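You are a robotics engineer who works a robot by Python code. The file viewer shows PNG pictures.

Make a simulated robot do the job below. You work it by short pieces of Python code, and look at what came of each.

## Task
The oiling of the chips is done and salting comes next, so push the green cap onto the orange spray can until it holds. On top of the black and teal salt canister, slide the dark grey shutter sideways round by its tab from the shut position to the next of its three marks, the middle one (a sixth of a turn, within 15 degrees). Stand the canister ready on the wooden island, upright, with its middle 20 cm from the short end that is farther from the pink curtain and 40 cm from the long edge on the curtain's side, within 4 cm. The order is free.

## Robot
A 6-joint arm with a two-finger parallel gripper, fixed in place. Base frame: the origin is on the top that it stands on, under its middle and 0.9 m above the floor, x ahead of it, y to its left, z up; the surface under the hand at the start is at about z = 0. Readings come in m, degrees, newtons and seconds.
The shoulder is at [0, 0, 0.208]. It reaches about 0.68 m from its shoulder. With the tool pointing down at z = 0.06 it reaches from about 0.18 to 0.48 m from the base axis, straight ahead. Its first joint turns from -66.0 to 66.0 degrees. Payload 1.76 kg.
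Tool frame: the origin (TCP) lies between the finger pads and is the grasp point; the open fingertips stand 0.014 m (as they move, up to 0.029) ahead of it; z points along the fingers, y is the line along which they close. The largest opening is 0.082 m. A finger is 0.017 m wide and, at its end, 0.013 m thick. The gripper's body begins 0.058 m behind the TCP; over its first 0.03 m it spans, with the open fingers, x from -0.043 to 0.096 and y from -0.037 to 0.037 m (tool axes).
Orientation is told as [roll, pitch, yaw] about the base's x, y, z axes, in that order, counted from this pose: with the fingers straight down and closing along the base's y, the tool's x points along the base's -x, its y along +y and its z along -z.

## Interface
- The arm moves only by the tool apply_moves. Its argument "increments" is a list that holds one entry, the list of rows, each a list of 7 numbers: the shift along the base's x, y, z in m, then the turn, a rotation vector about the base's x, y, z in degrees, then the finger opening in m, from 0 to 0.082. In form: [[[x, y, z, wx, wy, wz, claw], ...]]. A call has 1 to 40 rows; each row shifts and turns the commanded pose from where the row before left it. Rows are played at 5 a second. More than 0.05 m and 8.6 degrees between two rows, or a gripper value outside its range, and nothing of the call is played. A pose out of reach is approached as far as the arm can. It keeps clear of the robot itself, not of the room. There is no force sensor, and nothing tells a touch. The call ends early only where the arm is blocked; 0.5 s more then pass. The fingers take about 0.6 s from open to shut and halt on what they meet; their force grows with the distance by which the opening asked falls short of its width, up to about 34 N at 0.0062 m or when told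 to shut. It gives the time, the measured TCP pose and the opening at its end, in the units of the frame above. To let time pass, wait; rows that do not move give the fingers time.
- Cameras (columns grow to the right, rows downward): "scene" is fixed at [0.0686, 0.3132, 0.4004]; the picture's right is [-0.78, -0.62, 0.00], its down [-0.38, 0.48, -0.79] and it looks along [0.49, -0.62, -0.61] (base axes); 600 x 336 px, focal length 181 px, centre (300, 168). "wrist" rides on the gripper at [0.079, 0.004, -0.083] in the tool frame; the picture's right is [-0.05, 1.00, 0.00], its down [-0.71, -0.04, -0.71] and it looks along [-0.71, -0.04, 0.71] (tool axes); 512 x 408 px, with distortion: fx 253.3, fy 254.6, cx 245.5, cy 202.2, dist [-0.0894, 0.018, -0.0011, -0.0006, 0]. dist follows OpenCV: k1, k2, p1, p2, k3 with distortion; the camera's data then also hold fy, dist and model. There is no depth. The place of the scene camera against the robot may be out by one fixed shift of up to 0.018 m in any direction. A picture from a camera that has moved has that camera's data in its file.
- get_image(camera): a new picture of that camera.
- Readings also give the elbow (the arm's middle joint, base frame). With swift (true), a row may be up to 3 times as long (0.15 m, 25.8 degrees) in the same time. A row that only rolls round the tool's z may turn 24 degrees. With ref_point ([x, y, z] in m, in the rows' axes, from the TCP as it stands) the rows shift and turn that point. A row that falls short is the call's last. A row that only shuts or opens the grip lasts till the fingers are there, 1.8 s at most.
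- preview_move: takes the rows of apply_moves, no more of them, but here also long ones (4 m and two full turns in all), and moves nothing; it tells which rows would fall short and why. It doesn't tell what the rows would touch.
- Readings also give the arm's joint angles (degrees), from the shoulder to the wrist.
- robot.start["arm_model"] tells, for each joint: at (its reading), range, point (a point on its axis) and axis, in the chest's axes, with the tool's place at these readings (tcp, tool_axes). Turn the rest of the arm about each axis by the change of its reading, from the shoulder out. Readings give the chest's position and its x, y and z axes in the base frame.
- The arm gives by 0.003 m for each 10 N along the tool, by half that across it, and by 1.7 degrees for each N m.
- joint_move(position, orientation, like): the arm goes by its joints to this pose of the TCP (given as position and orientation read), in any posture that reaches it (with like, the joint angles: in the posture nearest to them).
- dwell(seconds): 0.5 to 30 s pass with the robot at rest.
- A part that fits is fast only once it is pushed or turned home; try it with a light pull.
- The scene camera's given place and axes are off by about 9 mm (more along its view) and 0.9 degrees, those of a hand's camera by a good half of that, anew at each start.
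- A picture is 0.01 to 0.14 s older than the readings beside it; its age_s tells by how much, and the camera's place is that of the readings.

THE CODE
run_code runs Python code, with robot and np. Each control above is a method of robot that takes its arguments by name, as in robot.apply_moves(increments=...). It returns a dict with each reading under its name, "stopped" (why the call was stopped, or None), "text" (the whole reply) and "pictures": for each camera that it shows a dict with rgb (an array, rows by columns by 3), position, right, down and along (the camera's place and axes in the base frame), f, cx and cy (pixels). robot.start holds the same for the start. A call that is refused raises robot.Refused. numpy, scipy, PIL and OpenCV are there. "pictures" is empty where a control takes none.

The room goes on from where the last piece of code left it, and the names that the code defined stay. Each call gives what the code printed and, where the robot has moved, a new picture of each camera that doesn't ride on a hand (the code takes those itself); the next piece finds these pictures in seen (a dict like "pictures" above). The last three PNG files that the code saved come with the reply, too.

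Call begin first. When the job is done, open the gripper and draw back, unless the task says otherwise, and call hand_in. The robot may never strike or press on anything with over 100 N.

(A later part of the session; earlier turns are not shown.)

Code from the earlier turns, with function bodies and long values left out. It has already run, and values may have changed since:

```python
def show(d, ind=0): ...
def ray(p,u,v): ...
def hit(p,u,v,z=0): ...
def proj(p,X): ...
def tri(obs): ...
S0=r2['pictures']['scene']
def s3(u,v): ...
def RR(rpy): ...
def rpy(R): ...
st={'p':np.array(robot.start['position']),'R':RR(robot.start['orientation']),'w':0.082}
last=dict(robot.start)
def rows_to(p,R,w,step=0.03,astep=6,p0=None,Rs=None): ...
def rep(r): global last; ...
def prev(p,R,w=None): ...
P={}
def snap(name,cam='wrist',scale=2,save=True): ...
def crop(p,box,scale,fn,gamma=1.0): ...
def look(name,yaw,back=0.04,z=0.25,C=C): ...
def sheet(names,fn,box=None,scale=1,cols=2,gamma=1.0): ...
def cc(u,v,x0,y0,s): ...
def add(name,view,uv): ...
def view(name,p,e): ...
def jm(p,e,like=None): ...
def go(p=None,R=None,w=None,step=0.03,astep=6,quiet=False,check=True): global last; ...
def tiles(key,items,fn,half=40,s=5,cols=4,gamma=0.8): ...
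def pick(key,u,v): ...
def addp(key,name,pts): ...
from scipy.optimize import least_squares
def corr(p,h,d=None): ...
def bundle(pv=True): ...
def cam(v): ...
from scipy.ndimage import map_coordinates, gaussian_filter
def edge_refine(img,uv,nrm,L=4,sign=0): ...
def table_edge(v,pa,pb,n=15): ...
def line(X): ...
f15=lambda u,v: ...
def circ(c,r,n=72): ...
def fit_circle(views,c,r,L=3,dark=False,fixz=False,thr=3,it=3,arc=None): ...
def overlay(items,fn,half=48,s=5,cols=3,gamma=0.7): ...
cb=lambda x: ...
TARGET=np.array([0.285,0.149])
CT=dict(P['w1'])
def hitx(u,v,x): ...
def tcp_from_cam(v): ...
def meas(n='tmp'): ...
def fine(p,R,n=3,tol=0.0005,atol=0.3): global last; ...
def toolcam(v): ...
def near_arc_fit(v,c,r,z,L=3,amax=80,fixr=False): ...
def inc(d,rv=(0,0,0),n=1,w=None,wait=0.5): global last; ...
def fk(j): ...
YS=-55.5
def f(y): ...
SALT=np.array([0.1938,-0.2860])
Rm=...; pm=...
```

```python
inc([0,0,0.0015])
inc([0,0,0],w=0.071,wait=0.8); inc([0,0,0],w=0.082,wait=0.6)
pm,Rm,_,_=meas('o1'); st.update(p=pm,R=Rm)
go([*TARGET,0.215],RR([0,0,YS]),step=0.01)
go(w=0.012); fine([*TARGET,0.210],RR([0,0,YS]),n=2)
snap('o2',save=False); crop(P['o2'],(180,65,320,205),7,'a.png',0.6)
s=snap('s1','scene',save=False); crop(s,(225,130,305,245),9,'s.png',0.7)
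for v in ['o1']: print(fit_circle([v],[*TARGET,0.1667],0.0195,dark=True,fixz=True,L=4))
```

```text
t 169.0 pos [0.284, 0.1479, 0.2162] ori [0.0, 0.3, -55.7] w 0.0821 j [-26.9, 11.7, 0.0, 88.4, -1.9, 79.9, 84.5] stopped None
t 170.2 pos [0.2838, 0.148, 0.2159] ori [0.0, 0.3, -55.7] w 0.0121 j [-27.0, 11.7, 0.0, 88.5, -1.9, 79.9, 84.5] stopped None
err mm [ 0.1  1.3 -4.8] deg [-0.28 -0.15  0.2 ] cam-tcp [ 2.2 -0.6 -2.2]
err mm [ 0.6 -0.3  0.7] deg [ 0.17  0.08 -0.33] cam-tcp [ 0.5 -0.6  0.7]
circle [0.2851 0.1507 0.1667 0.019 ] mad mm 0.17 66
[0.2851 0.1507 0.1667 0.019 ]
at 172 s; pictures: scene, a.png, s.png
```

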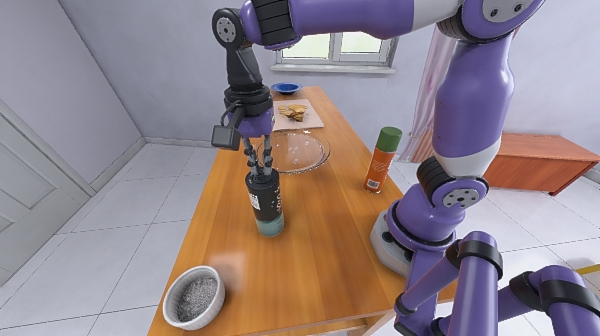

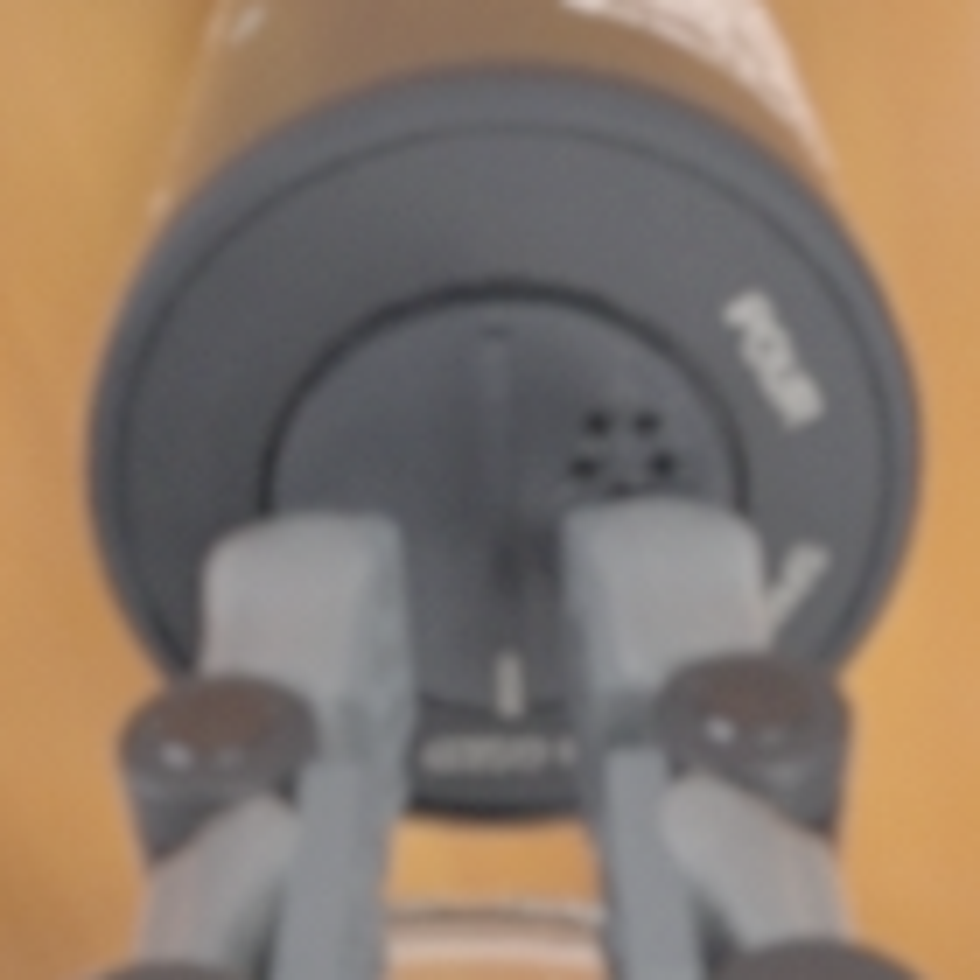

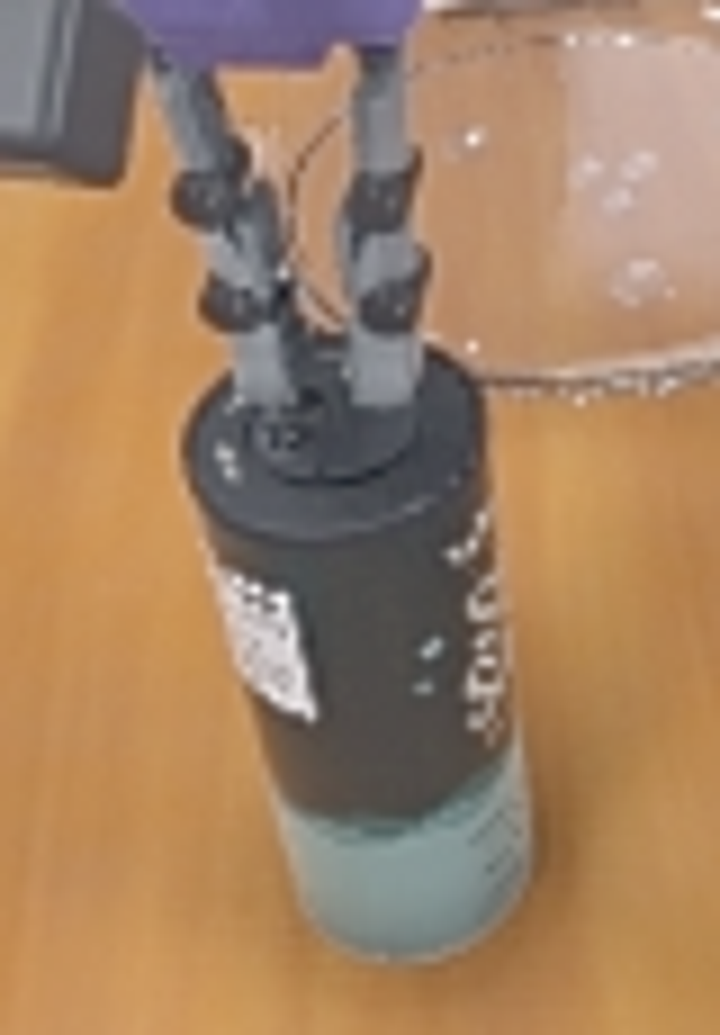

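```python
def ring_tool(v,x0,r=0.0193,arc=(-100,100),L=4):
    img=gaussian_filter(P[v]['rgb'].astype(float).mean(2),0.6); x=np.array(x0,float)
    for k in range(3):
        a=np.radians(np.linspace(*arc,60)); X=np.stack([x[0]+r*np.cos(a),x[1]+r*np.sin(a),np.full(60,x[2])],1)
        uv=proj(CT,X); t=np.gradient(uv,axis=0); nr=np.stack([-t[:,1],t[:,0]],1); nr/=np.linalg.norm(nr,axis=1)[:,None]; D=[]
        for u,n_ in zip(uv,nr):
            ts=np.arange(-L,L+.01,0.1); pts=u+ts[:,None]*n_; pr=map_coordinates(img,[pts[:,1],pts[:,0]],order=3); i=np.argmin(pr)
            if 0<i<len(ts)-1: D.append(ray(CT,*pts[i])[1])
        D=np.array(D); o=CT['position']
        def f(y):
            Q=o+D*((x0[2]-o[2])/D[:,2])[:,None]; return (np.linalg.norm(Q[:,:2]-y[:2],axis=1)-y[2])*1000
        s=least_squares(f,[x[0],x[1],r],loss='cauchy',f_scale=0.2,x_scale=0.001); x[:2]=s.x[:2]
    return s.x,np.median(np.abs(s.fun))
pm,Rm,_,_=meas(); zt=pm[2]-0.1667; print(pm,rpy(Rm),zt)
print(ring_tool('o2',[0,0.001,zt],arc=(-90,90)))
A=hit(CT,*cc(494,340,180,65,7),z=zt-0.0033); B=hit(CT,*cc(510,685,180,65,7),z=zt-0.0033); print(A,B,np.degrees(np.arctan2(B[1]-A[1],-(B[0]-A[0]))))
```

```text
[0.2844 0.1493 0.2093] [ -0.029   -0.1878 -55.1703] 0.04255014122879161
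(array([0.0005, 0.0009, 0.0192]), np.float64(0.05102400424955231))
[0.0175 0.0009 0.0393] [-0.0133  0.001   0.0393] 0.16530421894095496
at 172 s; pictures: none, as the robot has not moved
```

```python
st.update(p=pm,R=Rm)
d=Rm.apply([0.0005,0.0013,0]); d[2]=-0.007
inc(d,n=2)
pm,Rm,_,_=meas('o3'); c,_=ring_tool('o3',[0,0,pm[2]-0.1667],arc=(-70,70)); print(st['p'],pm,c)
d=Rm.apply([c[0],c[1]+0.0004,0]); d[2]=-0.002; print(d)
inc(d)
names=[]
for i in range(4):
    n='p%d'%i; pm,Rm,_,_=meas(n); names.append(n); c,_=ring_tool(n,[0,0,0.031],arc=(-60,60),L=5)
    print(i,st['p'],pm,fk(last['joint angles'])[0],c)
    if i<3: inc([0,0,-0.0015])
sheet(names,'a.png',box=(180,75,320,205),scale=5,cols=2,gamma=0.6)
s=snap('s1','scene',save=False); crop(s,(235,150,290,205),14,'s.png',0.7)
```

```text
[0.2852 0.1505 0.2023] [0.2863 0.1502 0.2034] [ 0.0002 -0.0019  0.019 ]
[-0.0013 -0.0006 -0.002 ]
0 [0.2839 0.1498 0.2003] [0.285  0.1498 0.2008] [0.2851 0.1485 0.2014] [ 0.0021 -0.0007  0.0185]
1 [0.2839 0.1498 0.1988] [0.2851 0.1492 0.1994] [0.2853 0.1486 0.2005] [ 0.0019 -0.0008  0.0182]
2 [0.2839 0.1498 0.1973] [0.2843 0.15   0.1989] [0.2843 0.1493 0.1988] [-0.0003 -0.0006  0.0187]
3 [0.2839 0.1498 0.1958] [0.2847 0.1503 0.1969] [0.2848 0.1487 0.1978] [ 0.0005 -0.0009  0.0183]
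at 177 s; pictures: scene, a.png, s.png
```

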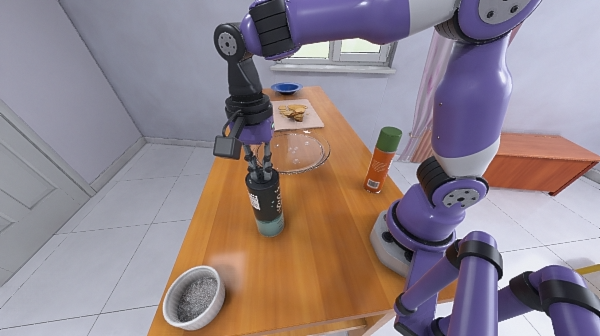

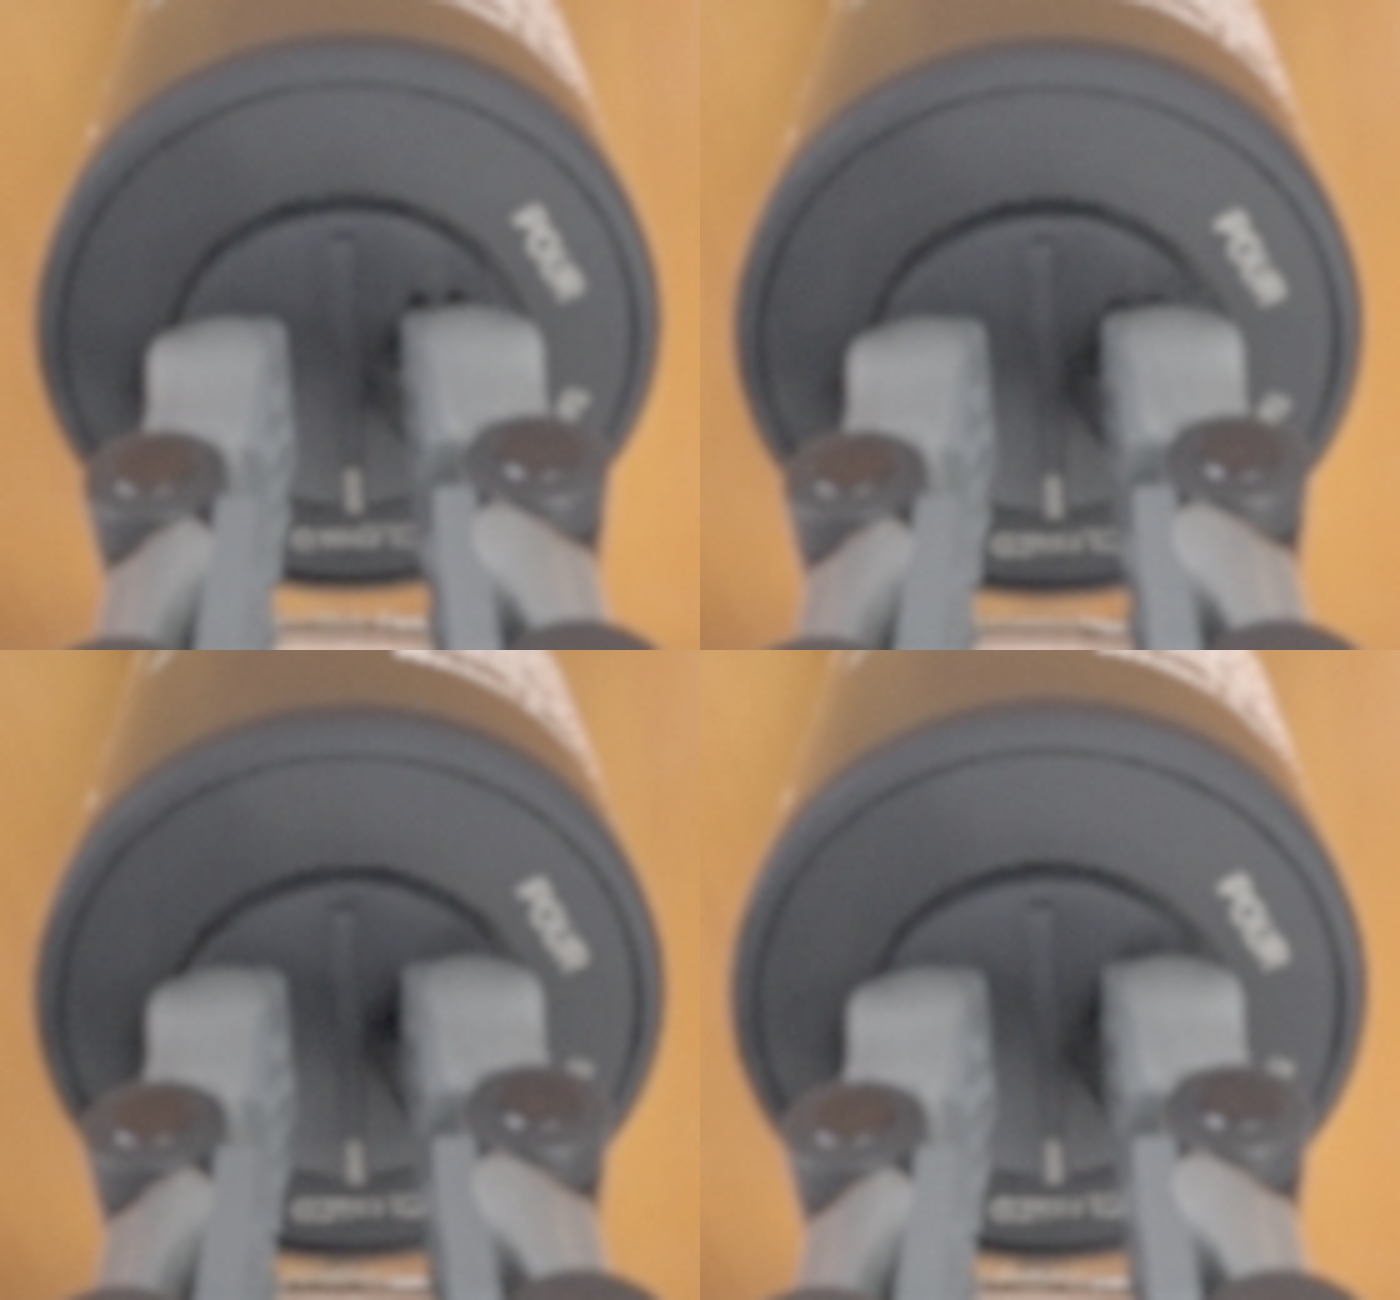

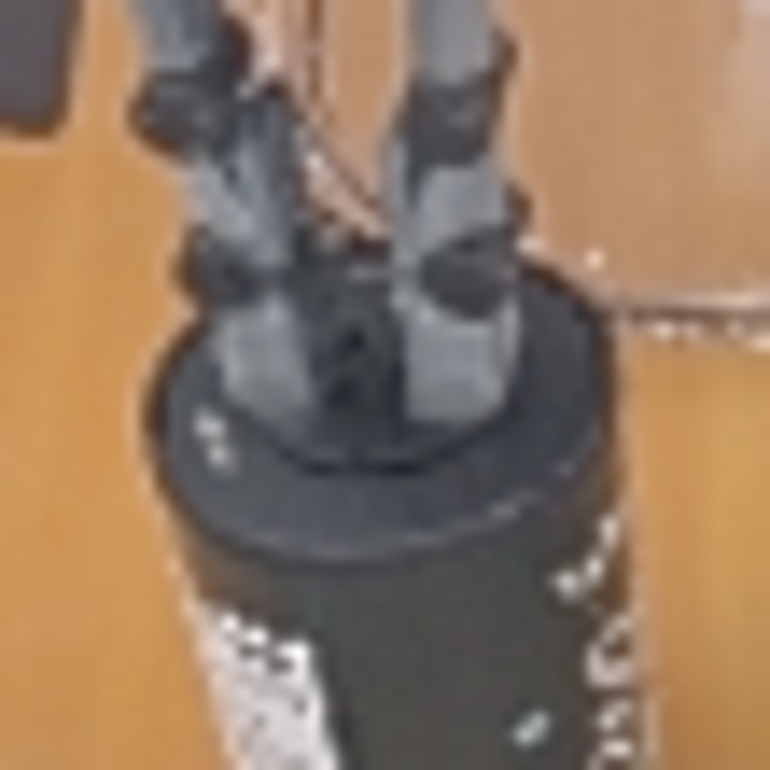

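```python
for i in range(4,6):
    inc([0,0,-0.001])
    n='p%d'%i; pm,Rm,_,_=meas(n); c,_=ring_tool(n,[0,0,0.031],arc=(-60,60),L=5)
    print(i,st['p'],pm,fk(last['joint angles'])[0],c,last['joint angles'])
    if pm[2]-st['p'][2]>0.0018: break
sheet(['p3',n],'a.png',box=(180,75,320,205),scale=5,cols=2,gamma=0.6)
```

```text
4 [0.2839 0.1498 0.1948] [0.2847 0.1503 0.1969] [0.2851 0.149  0.1978] [ 0.0003 -0.0009  0.0185] [-28.0, 12.4, 0.0, 91.5, 0.7, 76.0, 82.5]
at 178 s; pictures: scene, a.png
```

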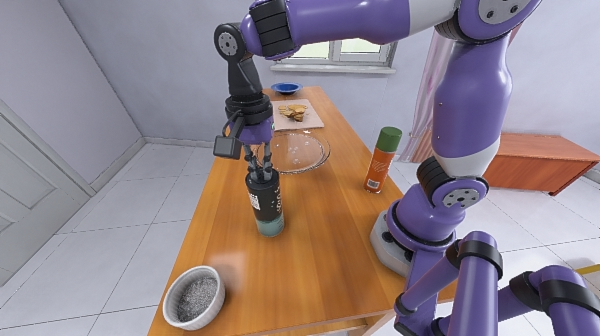

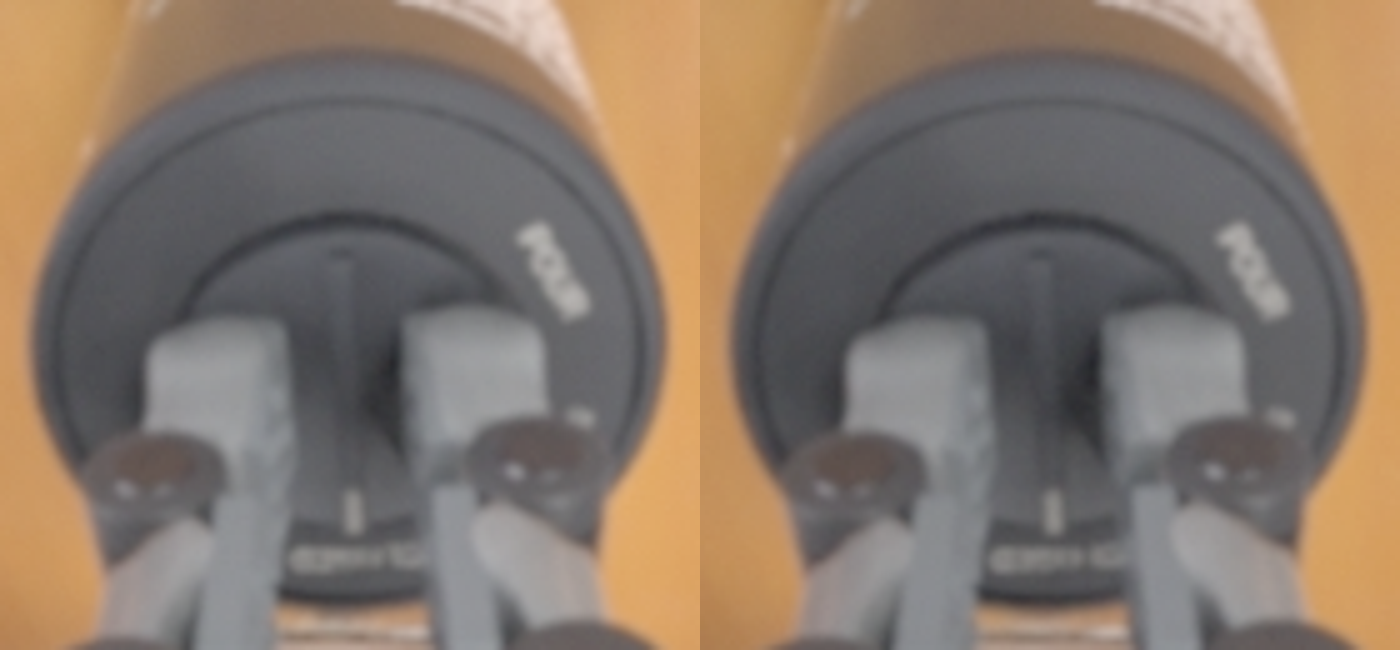

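```python
inc([0,0,0.0005],w=0.006,wait=0.8); print(last['width'])
inc([0,0,0],w=0.0,wait=0.8); rep(last); meas('q0'); snap('sq0','scene',save=False)
inc([0,0,0],rv=[0,0,20],n=8); rep(last); meas('q1'); snap('sq1','scene',save=False)
sheet(['q0','q1'],'a.png',box=(170,20,330,205),scale=5,cols=2,gamma=0.6)
sheet(['sq0','sq1'],'s.png',box=(230,145,300,245),scale=9,cols=2,gamma=0.7)
```

```text
0.0109
t 181.0 pos [0.2842, 0.1503, 0.197] ori [-0.3, -0.1, -55.1] w 0.0028 j [-28.0, 12.7, 0.0, 91.2, 0.8, 76.4, 82.4] stopped None
t 183.4 pos [0.2862, 0.1501, 0.1987] ori [-0.4, -0.1, -35.6] w 0.0028 j [-28.1, 12.5, 0.0, 91.4, 1.1, 76.3, 62.6] stopped None
at 183 s; pictures: scene, a.png, s.png
```

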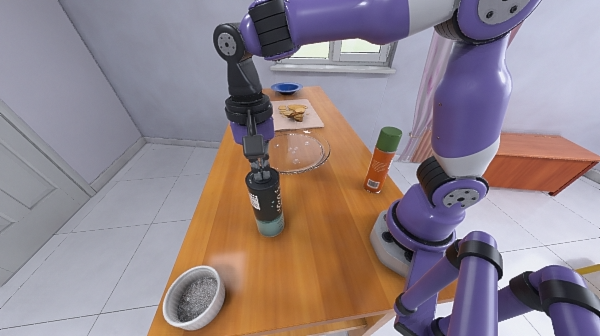

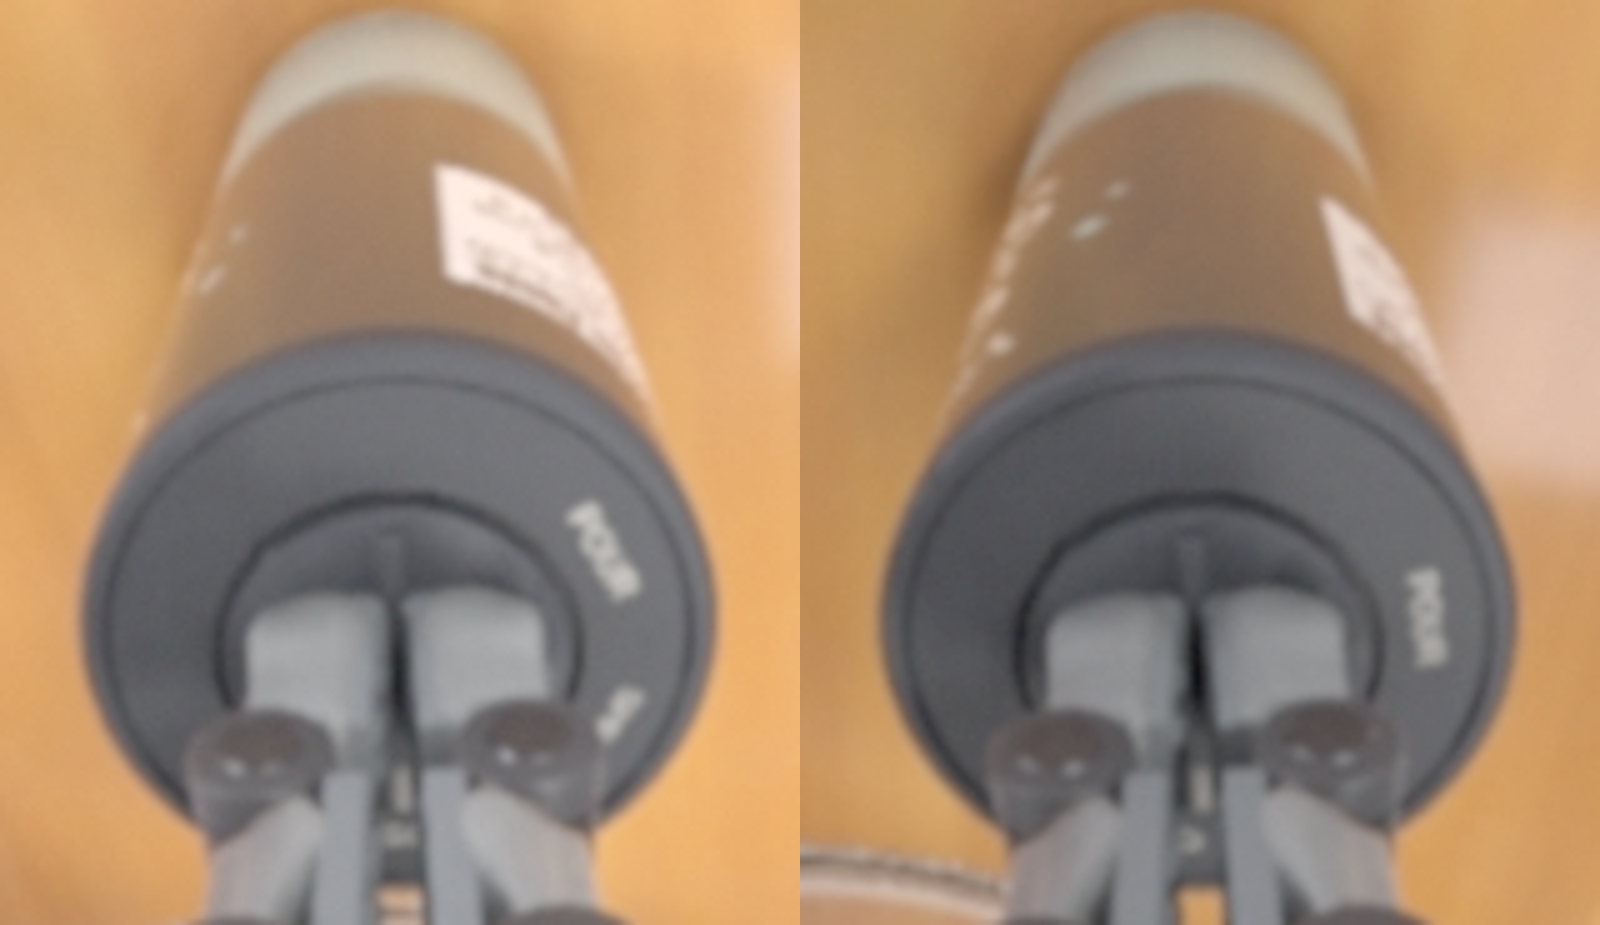

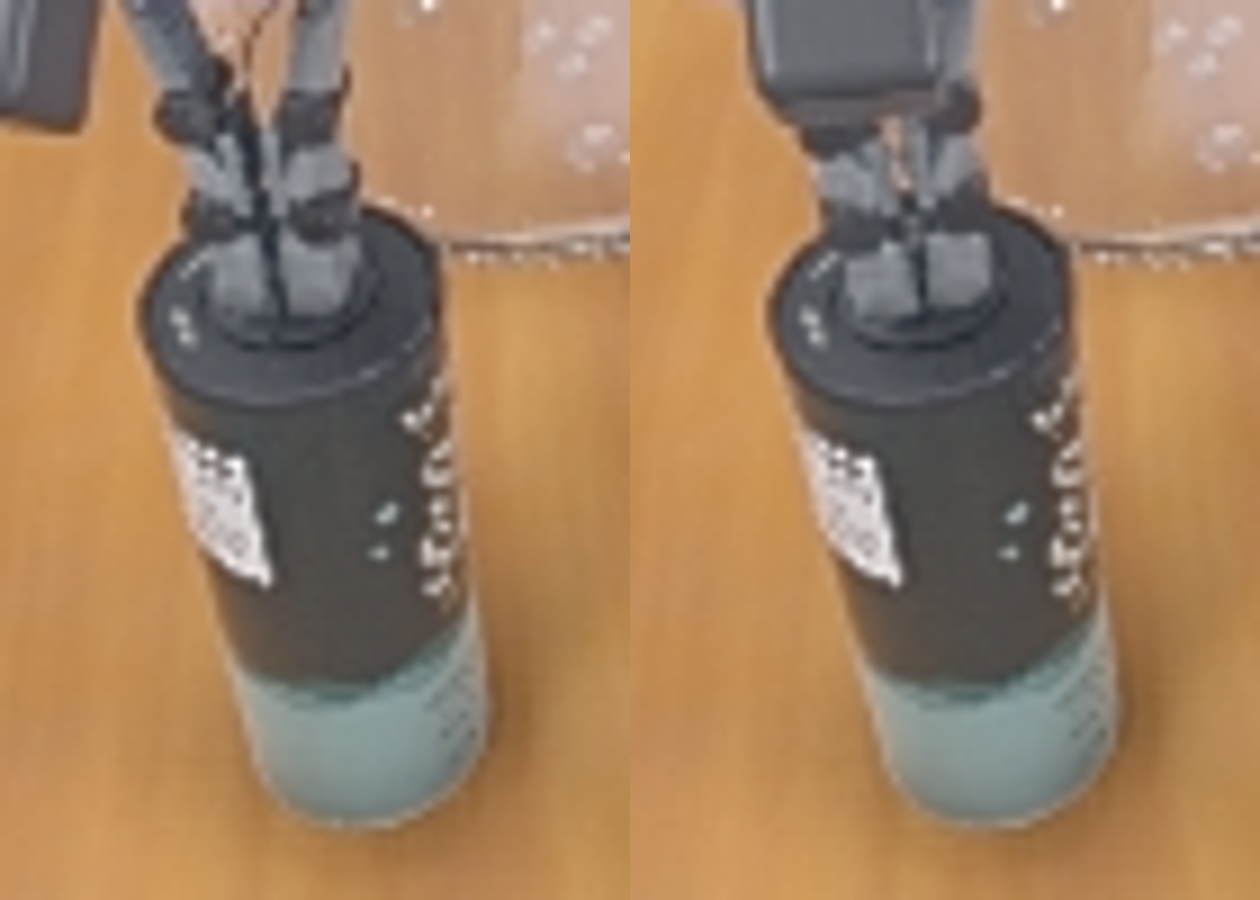

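```python
inc([0,0,0],rv=[0,0,40],n=16); rep(last); meas('q2'); snap('sq2','scene',save=False)
sheet(['q1','q2'],'a.png',box=(170,20,330,225),scale=5,cols=2,gamma=0.6)
sheet(['sq0','sq2'],'s.png',box=(230,145,300,245),scale=9,cols=2,gamma=0.7)
```

```text
t 187.3 pos [0.2857, 0.1501, 0.1989] ori [-0.4, -0.2, 4.5] w 0.0028 j [-28.2, 12.2, 0.0, 91.8, 1.3, 76.0, 22.5] stopped None
at 187 s; pictures: scene, a.png, s.png
```

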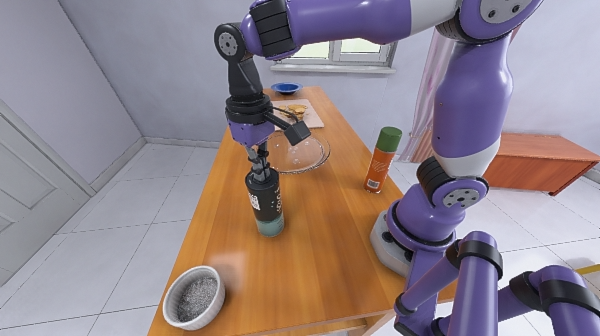

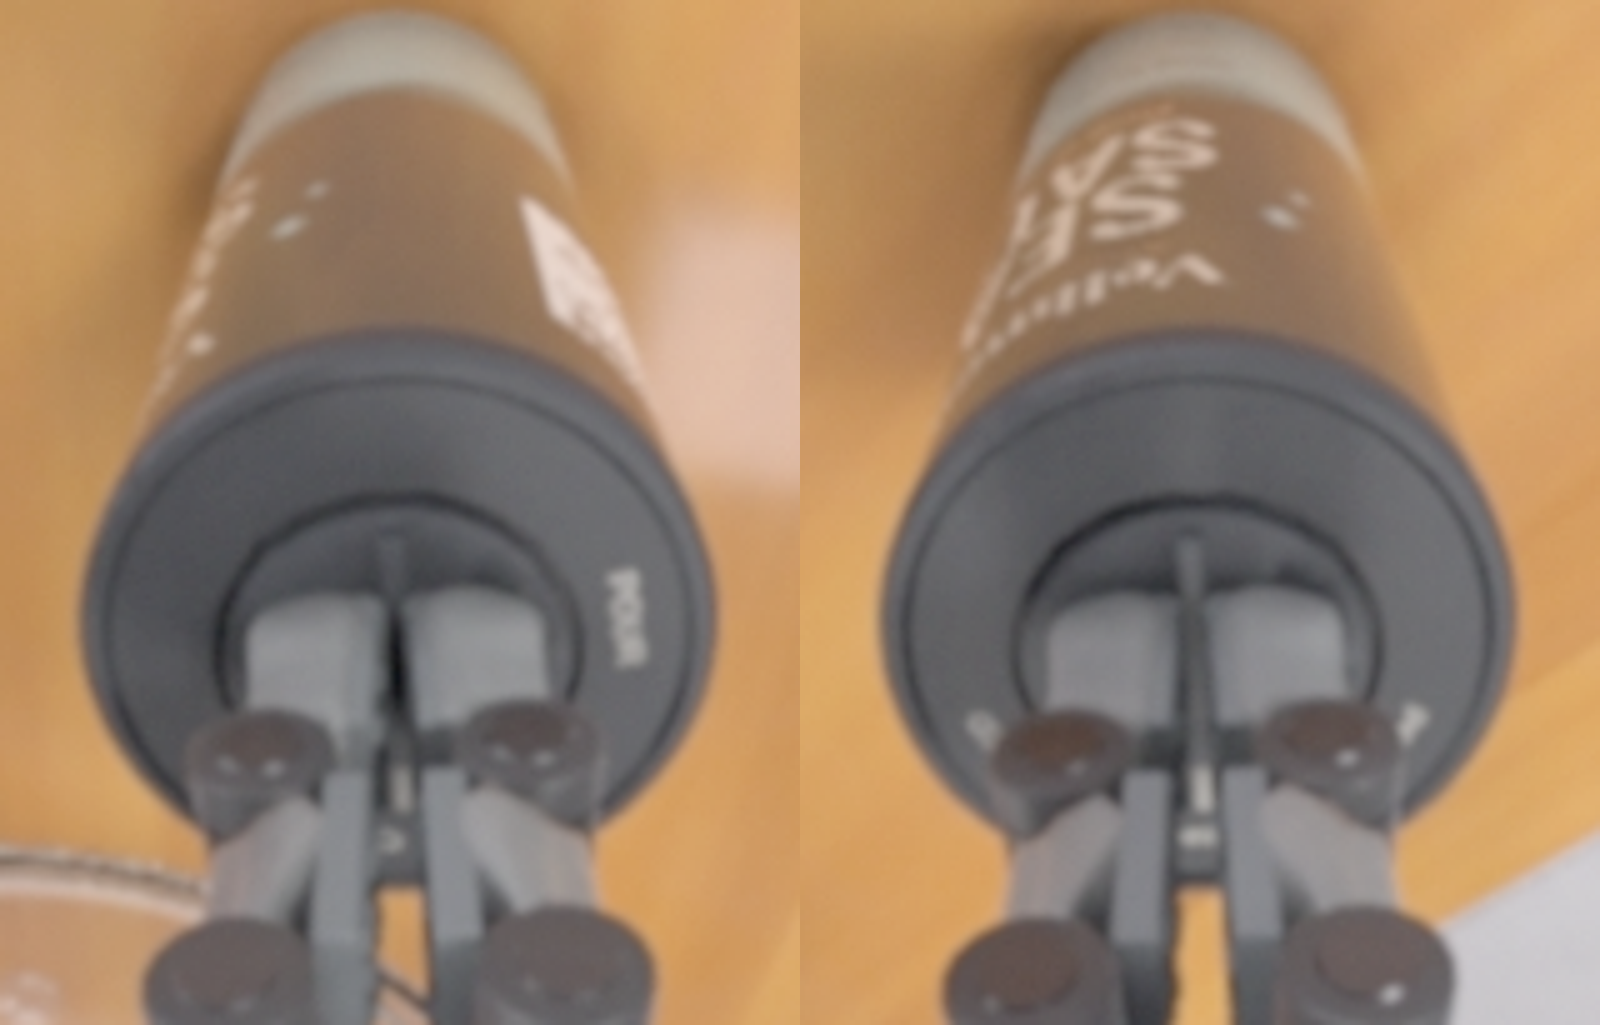

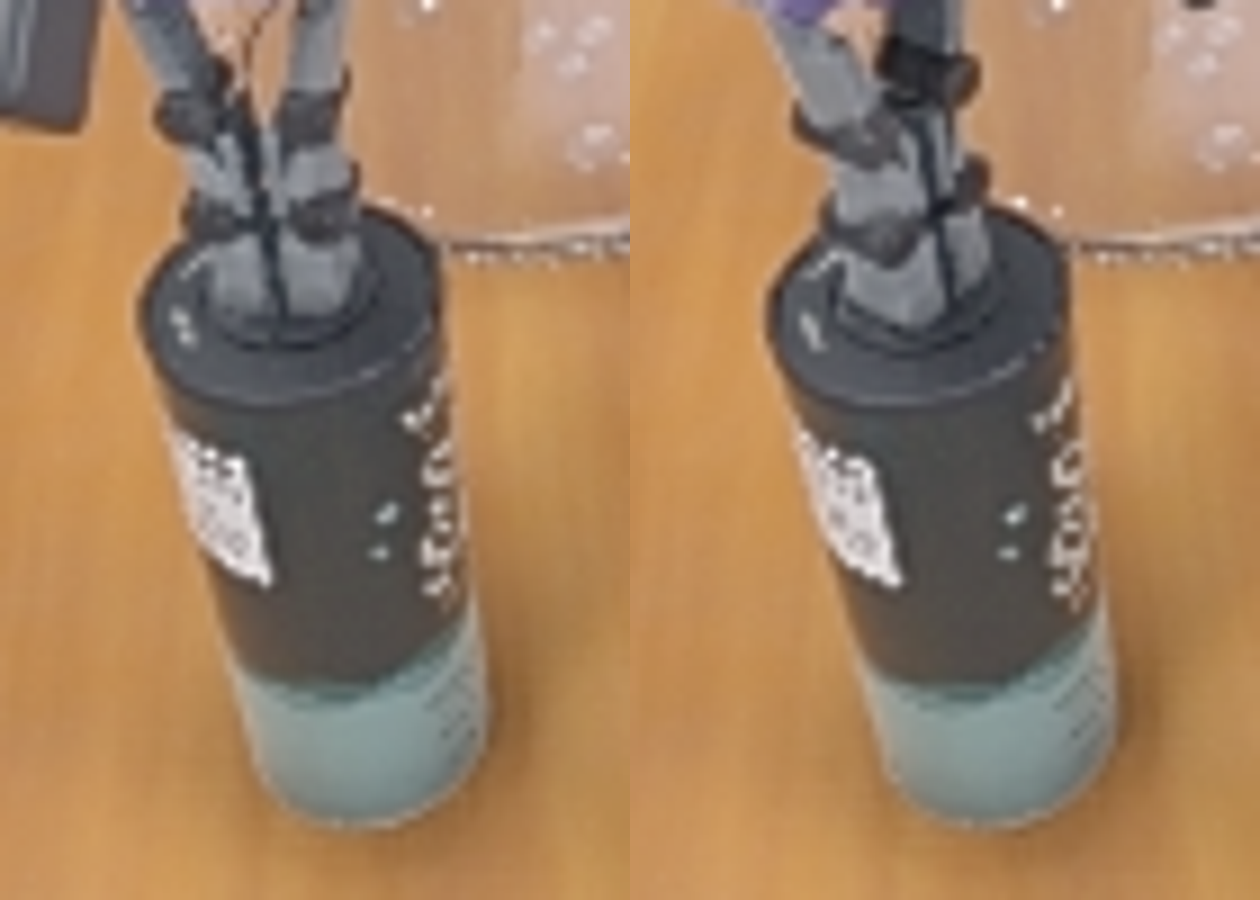

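```python
inc([0,0,0.0017])
inc([0,0,0],w=0.011,wait=0.8); print(last['width'])
inc([0,0,0.02],n=5)
inc([0,0,0],w=0.082,wait=0.8); rep(last)
pm,Rm,_,_=meas('r1'); st.update(p=pm,R=Rm)
crop(P['r1'],(180,55,320,195),7,'a.png',0.6)
s=snap('s1','scene',save=False); crop(s,(230,145,300,245),9,'s.png',0.7)
rf=fit_circle(['r1'],[*TARGET,0.1667],0.0193,dark=True,fixz=True,L=4)
```

```text
0.0107
t 193.6 pos [0.2838, 0.1503, 0.2198] ori [-0.3, -0.1, 4.5] w 0.0814 j [-28.2, 11.8, 0.0, 87.2, 1.7, 81.0, 22.0] stopped None
circle [0.2852 0.1489 0.1667 0.019 ] mad mm 0.01 72
at 194 s; pictures: scene, a.png, s.png
```

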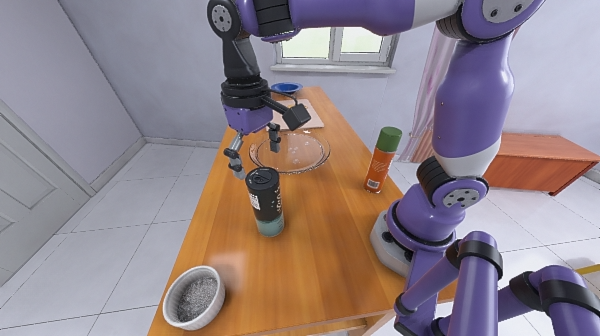

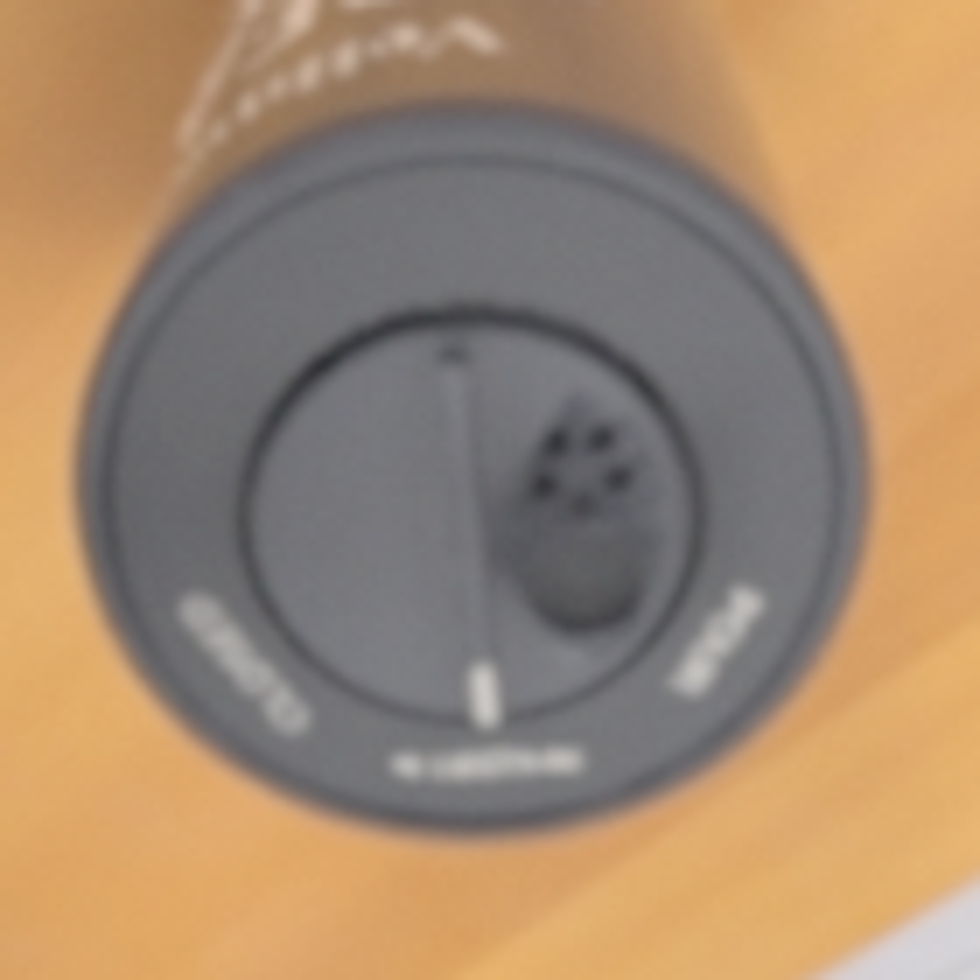

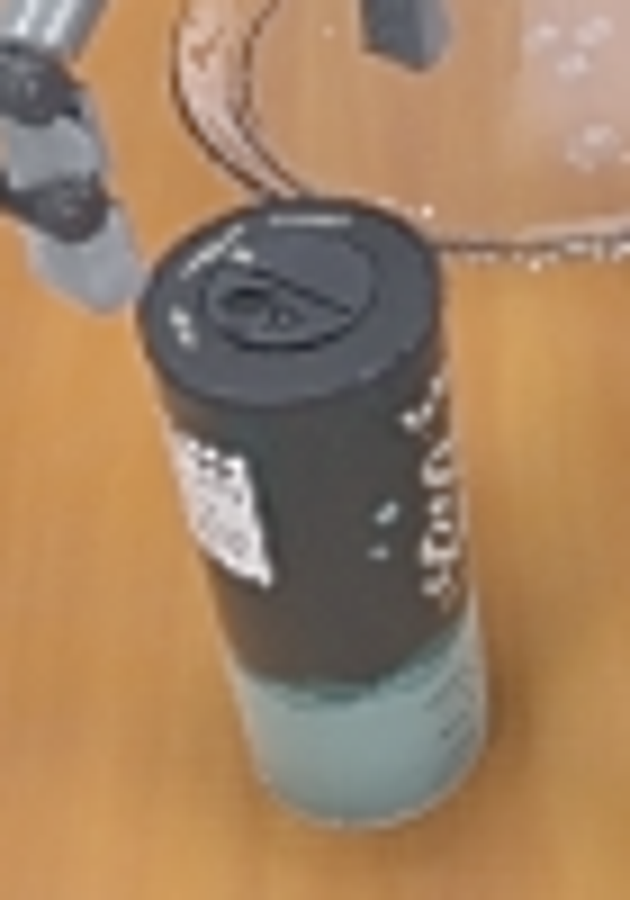

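```python
c=cam('r1'); ang=lambda u,v,z:(lambda X:np.degrees(np.arctan2(X[1]-rf[1],X[0]-rf[0])))(hit(c,*cc(u,v,180,55,7),z=z))
aC,aS,aP,aT=ang(245,665,0.1657),ang(487,765,0.1657),ang(719,641,0.1657),ang(484,695,0.170)
print('closed',aC,'sprinkle',aS,'pour',aP,'pointer',aT,'turn',aT-aC)
k=0.70711; print('from short end',(rf[0]-rf[1])*k+0.104,'from long edge',(rf[0]+rf[1])*k+0.093)
go([0.284,0.15,0.30],RR([0,0,4.5]),step=0.02,check=False)
go([0.27,0.0,0.32],RR([0,0,0]),step=0.025)
go(R=RR([0,0,-100])); robot.dwell(seconds=0.5); snap('z1',save=False)
go(R=RR([0,0,80]),astep=8) if False else None
go(R=RR([0,0,-10])); go(R=RR([0,0,80])); robot.dwell(seconds=0.5); snap('z2',save=False)
go([0.265,-0.03,0.32],RR([0,0,0])); rep(robot.dwell(seconds=1.0))
sheet(['z1','z2'],'a.png',scale=1.7)
P['S0']=S0; snap('SF','scene',save=False); sheet(['S0','SF'],'s.png',box=(140,60,440,336),scale=3)
```

```text
closed -54.64400343814799 sprinkle 5.165415043080697 pour 65.09625447251274 pointer 6.452183492809795 turn 61.096186930957785
from short end 0.20039413495906416 from long edge 0.3999677959253508
t 195.1 pos [0.2825, 0.1481, 0.2981] ori [0.0, -0.1, 4.5] w 0.0814 j [-27.6, 13.5, 0.0, 66.8, -0.3, 99.7, 23.3] stopped None
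t 197.0 pos [0.2708, -0.0022, 0.3183] ori [0.2, -0.1, 0.3] w 0.0814 j [0.3, 1.5, 0.0, 76.8, 0.6, 101.6, -1.1] stopped None
t 200.8 pos [0.2706, -0.001, 0.3194] ori [0.0, -0.1, -99.9] w 0.0814 j [0.1, 1.7, 0.0, 76.3, -0.4, 102.1, 100.3] stopped None
t 204.8 pos [0.2704, -0.0008, 0.3191] ori [-0.1, -0.2, -9.7] w 0.0814 j [0.0, 1.4, 0.0, 76.7, -0.2, 101.7, 9.7] stopped None
t 208.1 pos [0.2709, -0.0011, 0.3189] ori [0.1, -0.3, 80.6] w 0.0814 j [0.0, 1.7, 0.0, 76.4, 0.9, 101.9, -81.5] stopped None
t 211.8 pos [0.2647, -0.0305, 0.3183] ori [0.2, -0.2, 0.3] w 0.0814 j [6.4, 0.4, 0.0, 77.8, 1.5, 101.6, -8.2] stopped None
t 212.8 pos [0.2648, -0.0301, 0.3183] ori [0.3, -0.3, 0.4] w 0.0814 j [6.4, 0.4, 0.0, 77.8, 1.4, 101.6, -8.2] stopped None
at 213 s; pictures: scene, a.png, s.png
```

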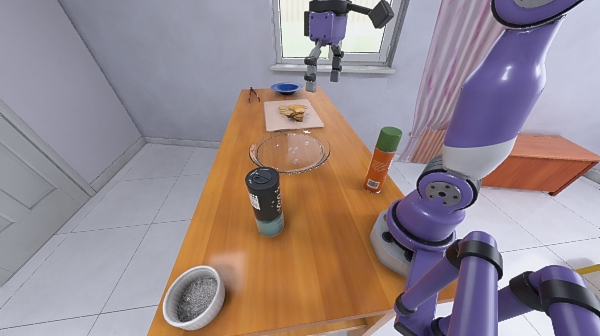

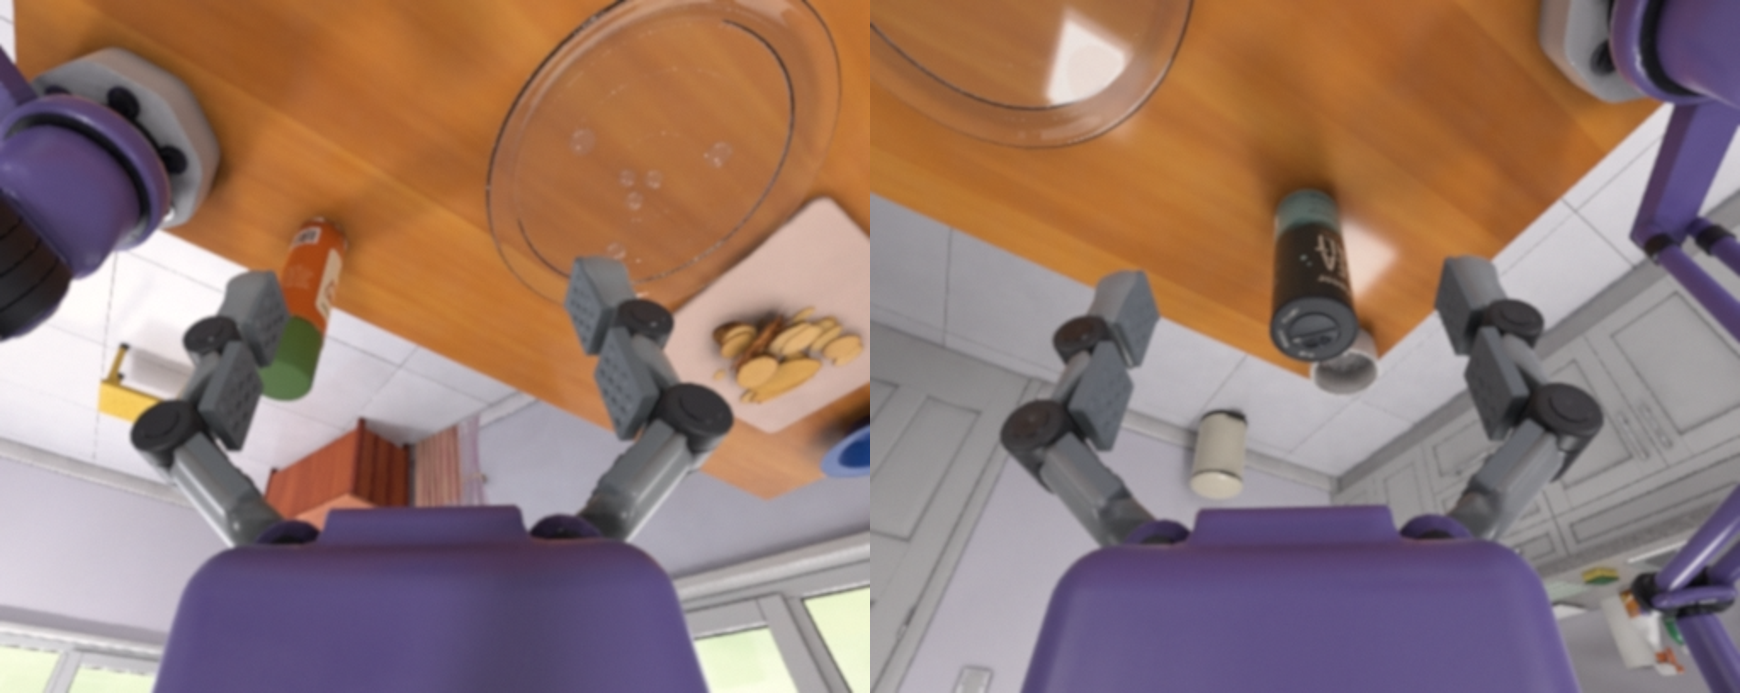

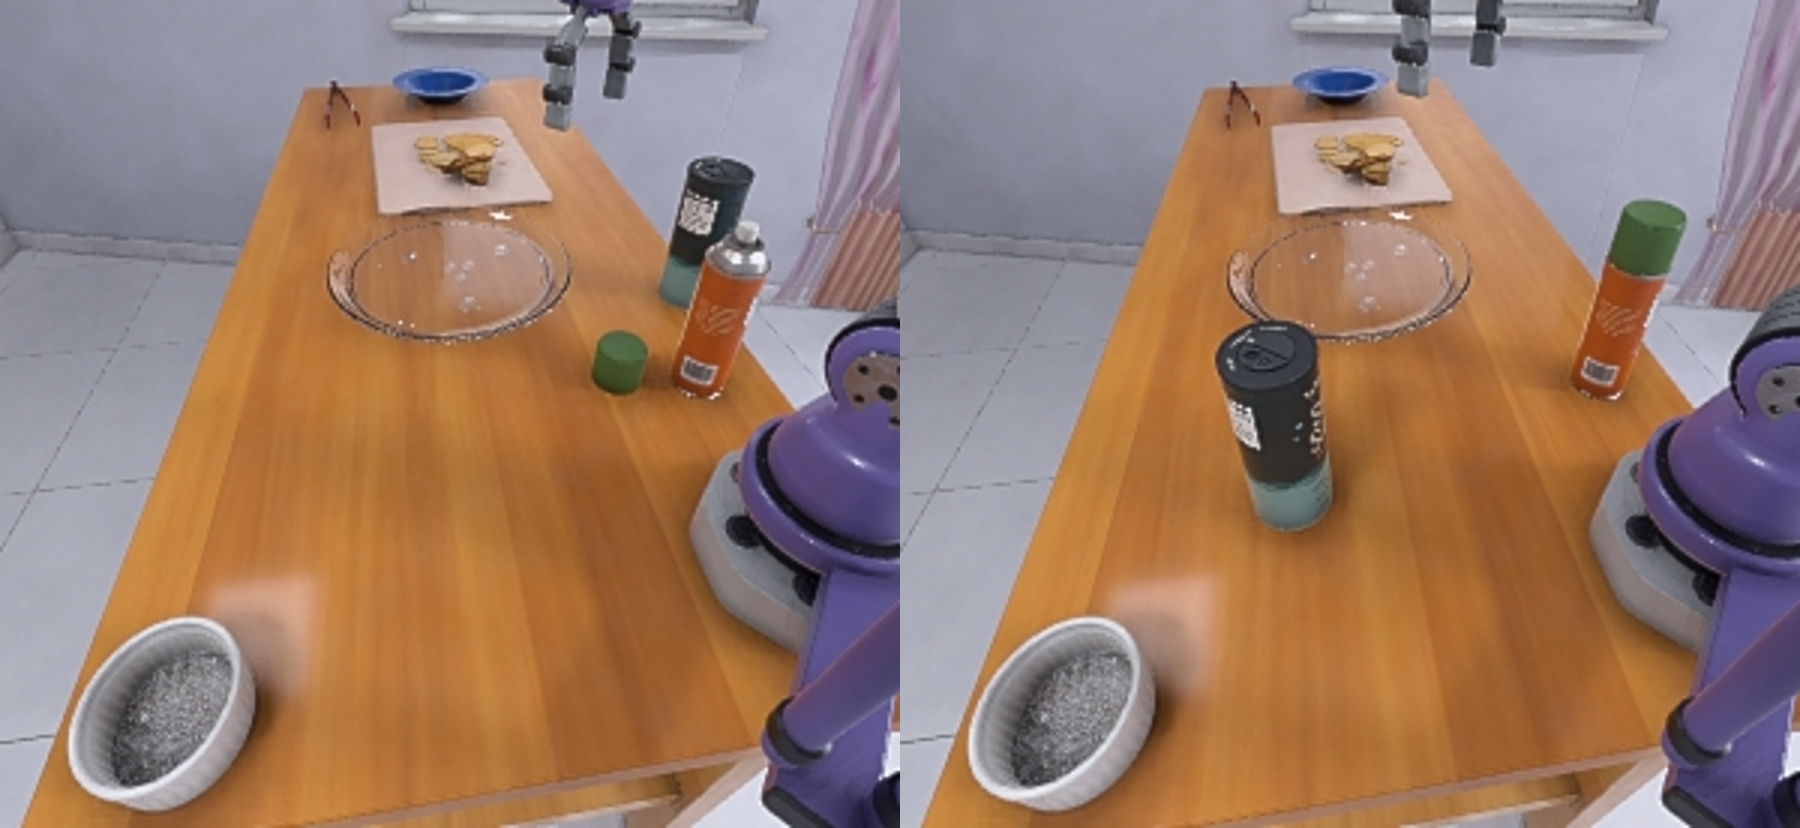

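Request:
hand_in()

```text
Handed in.
```

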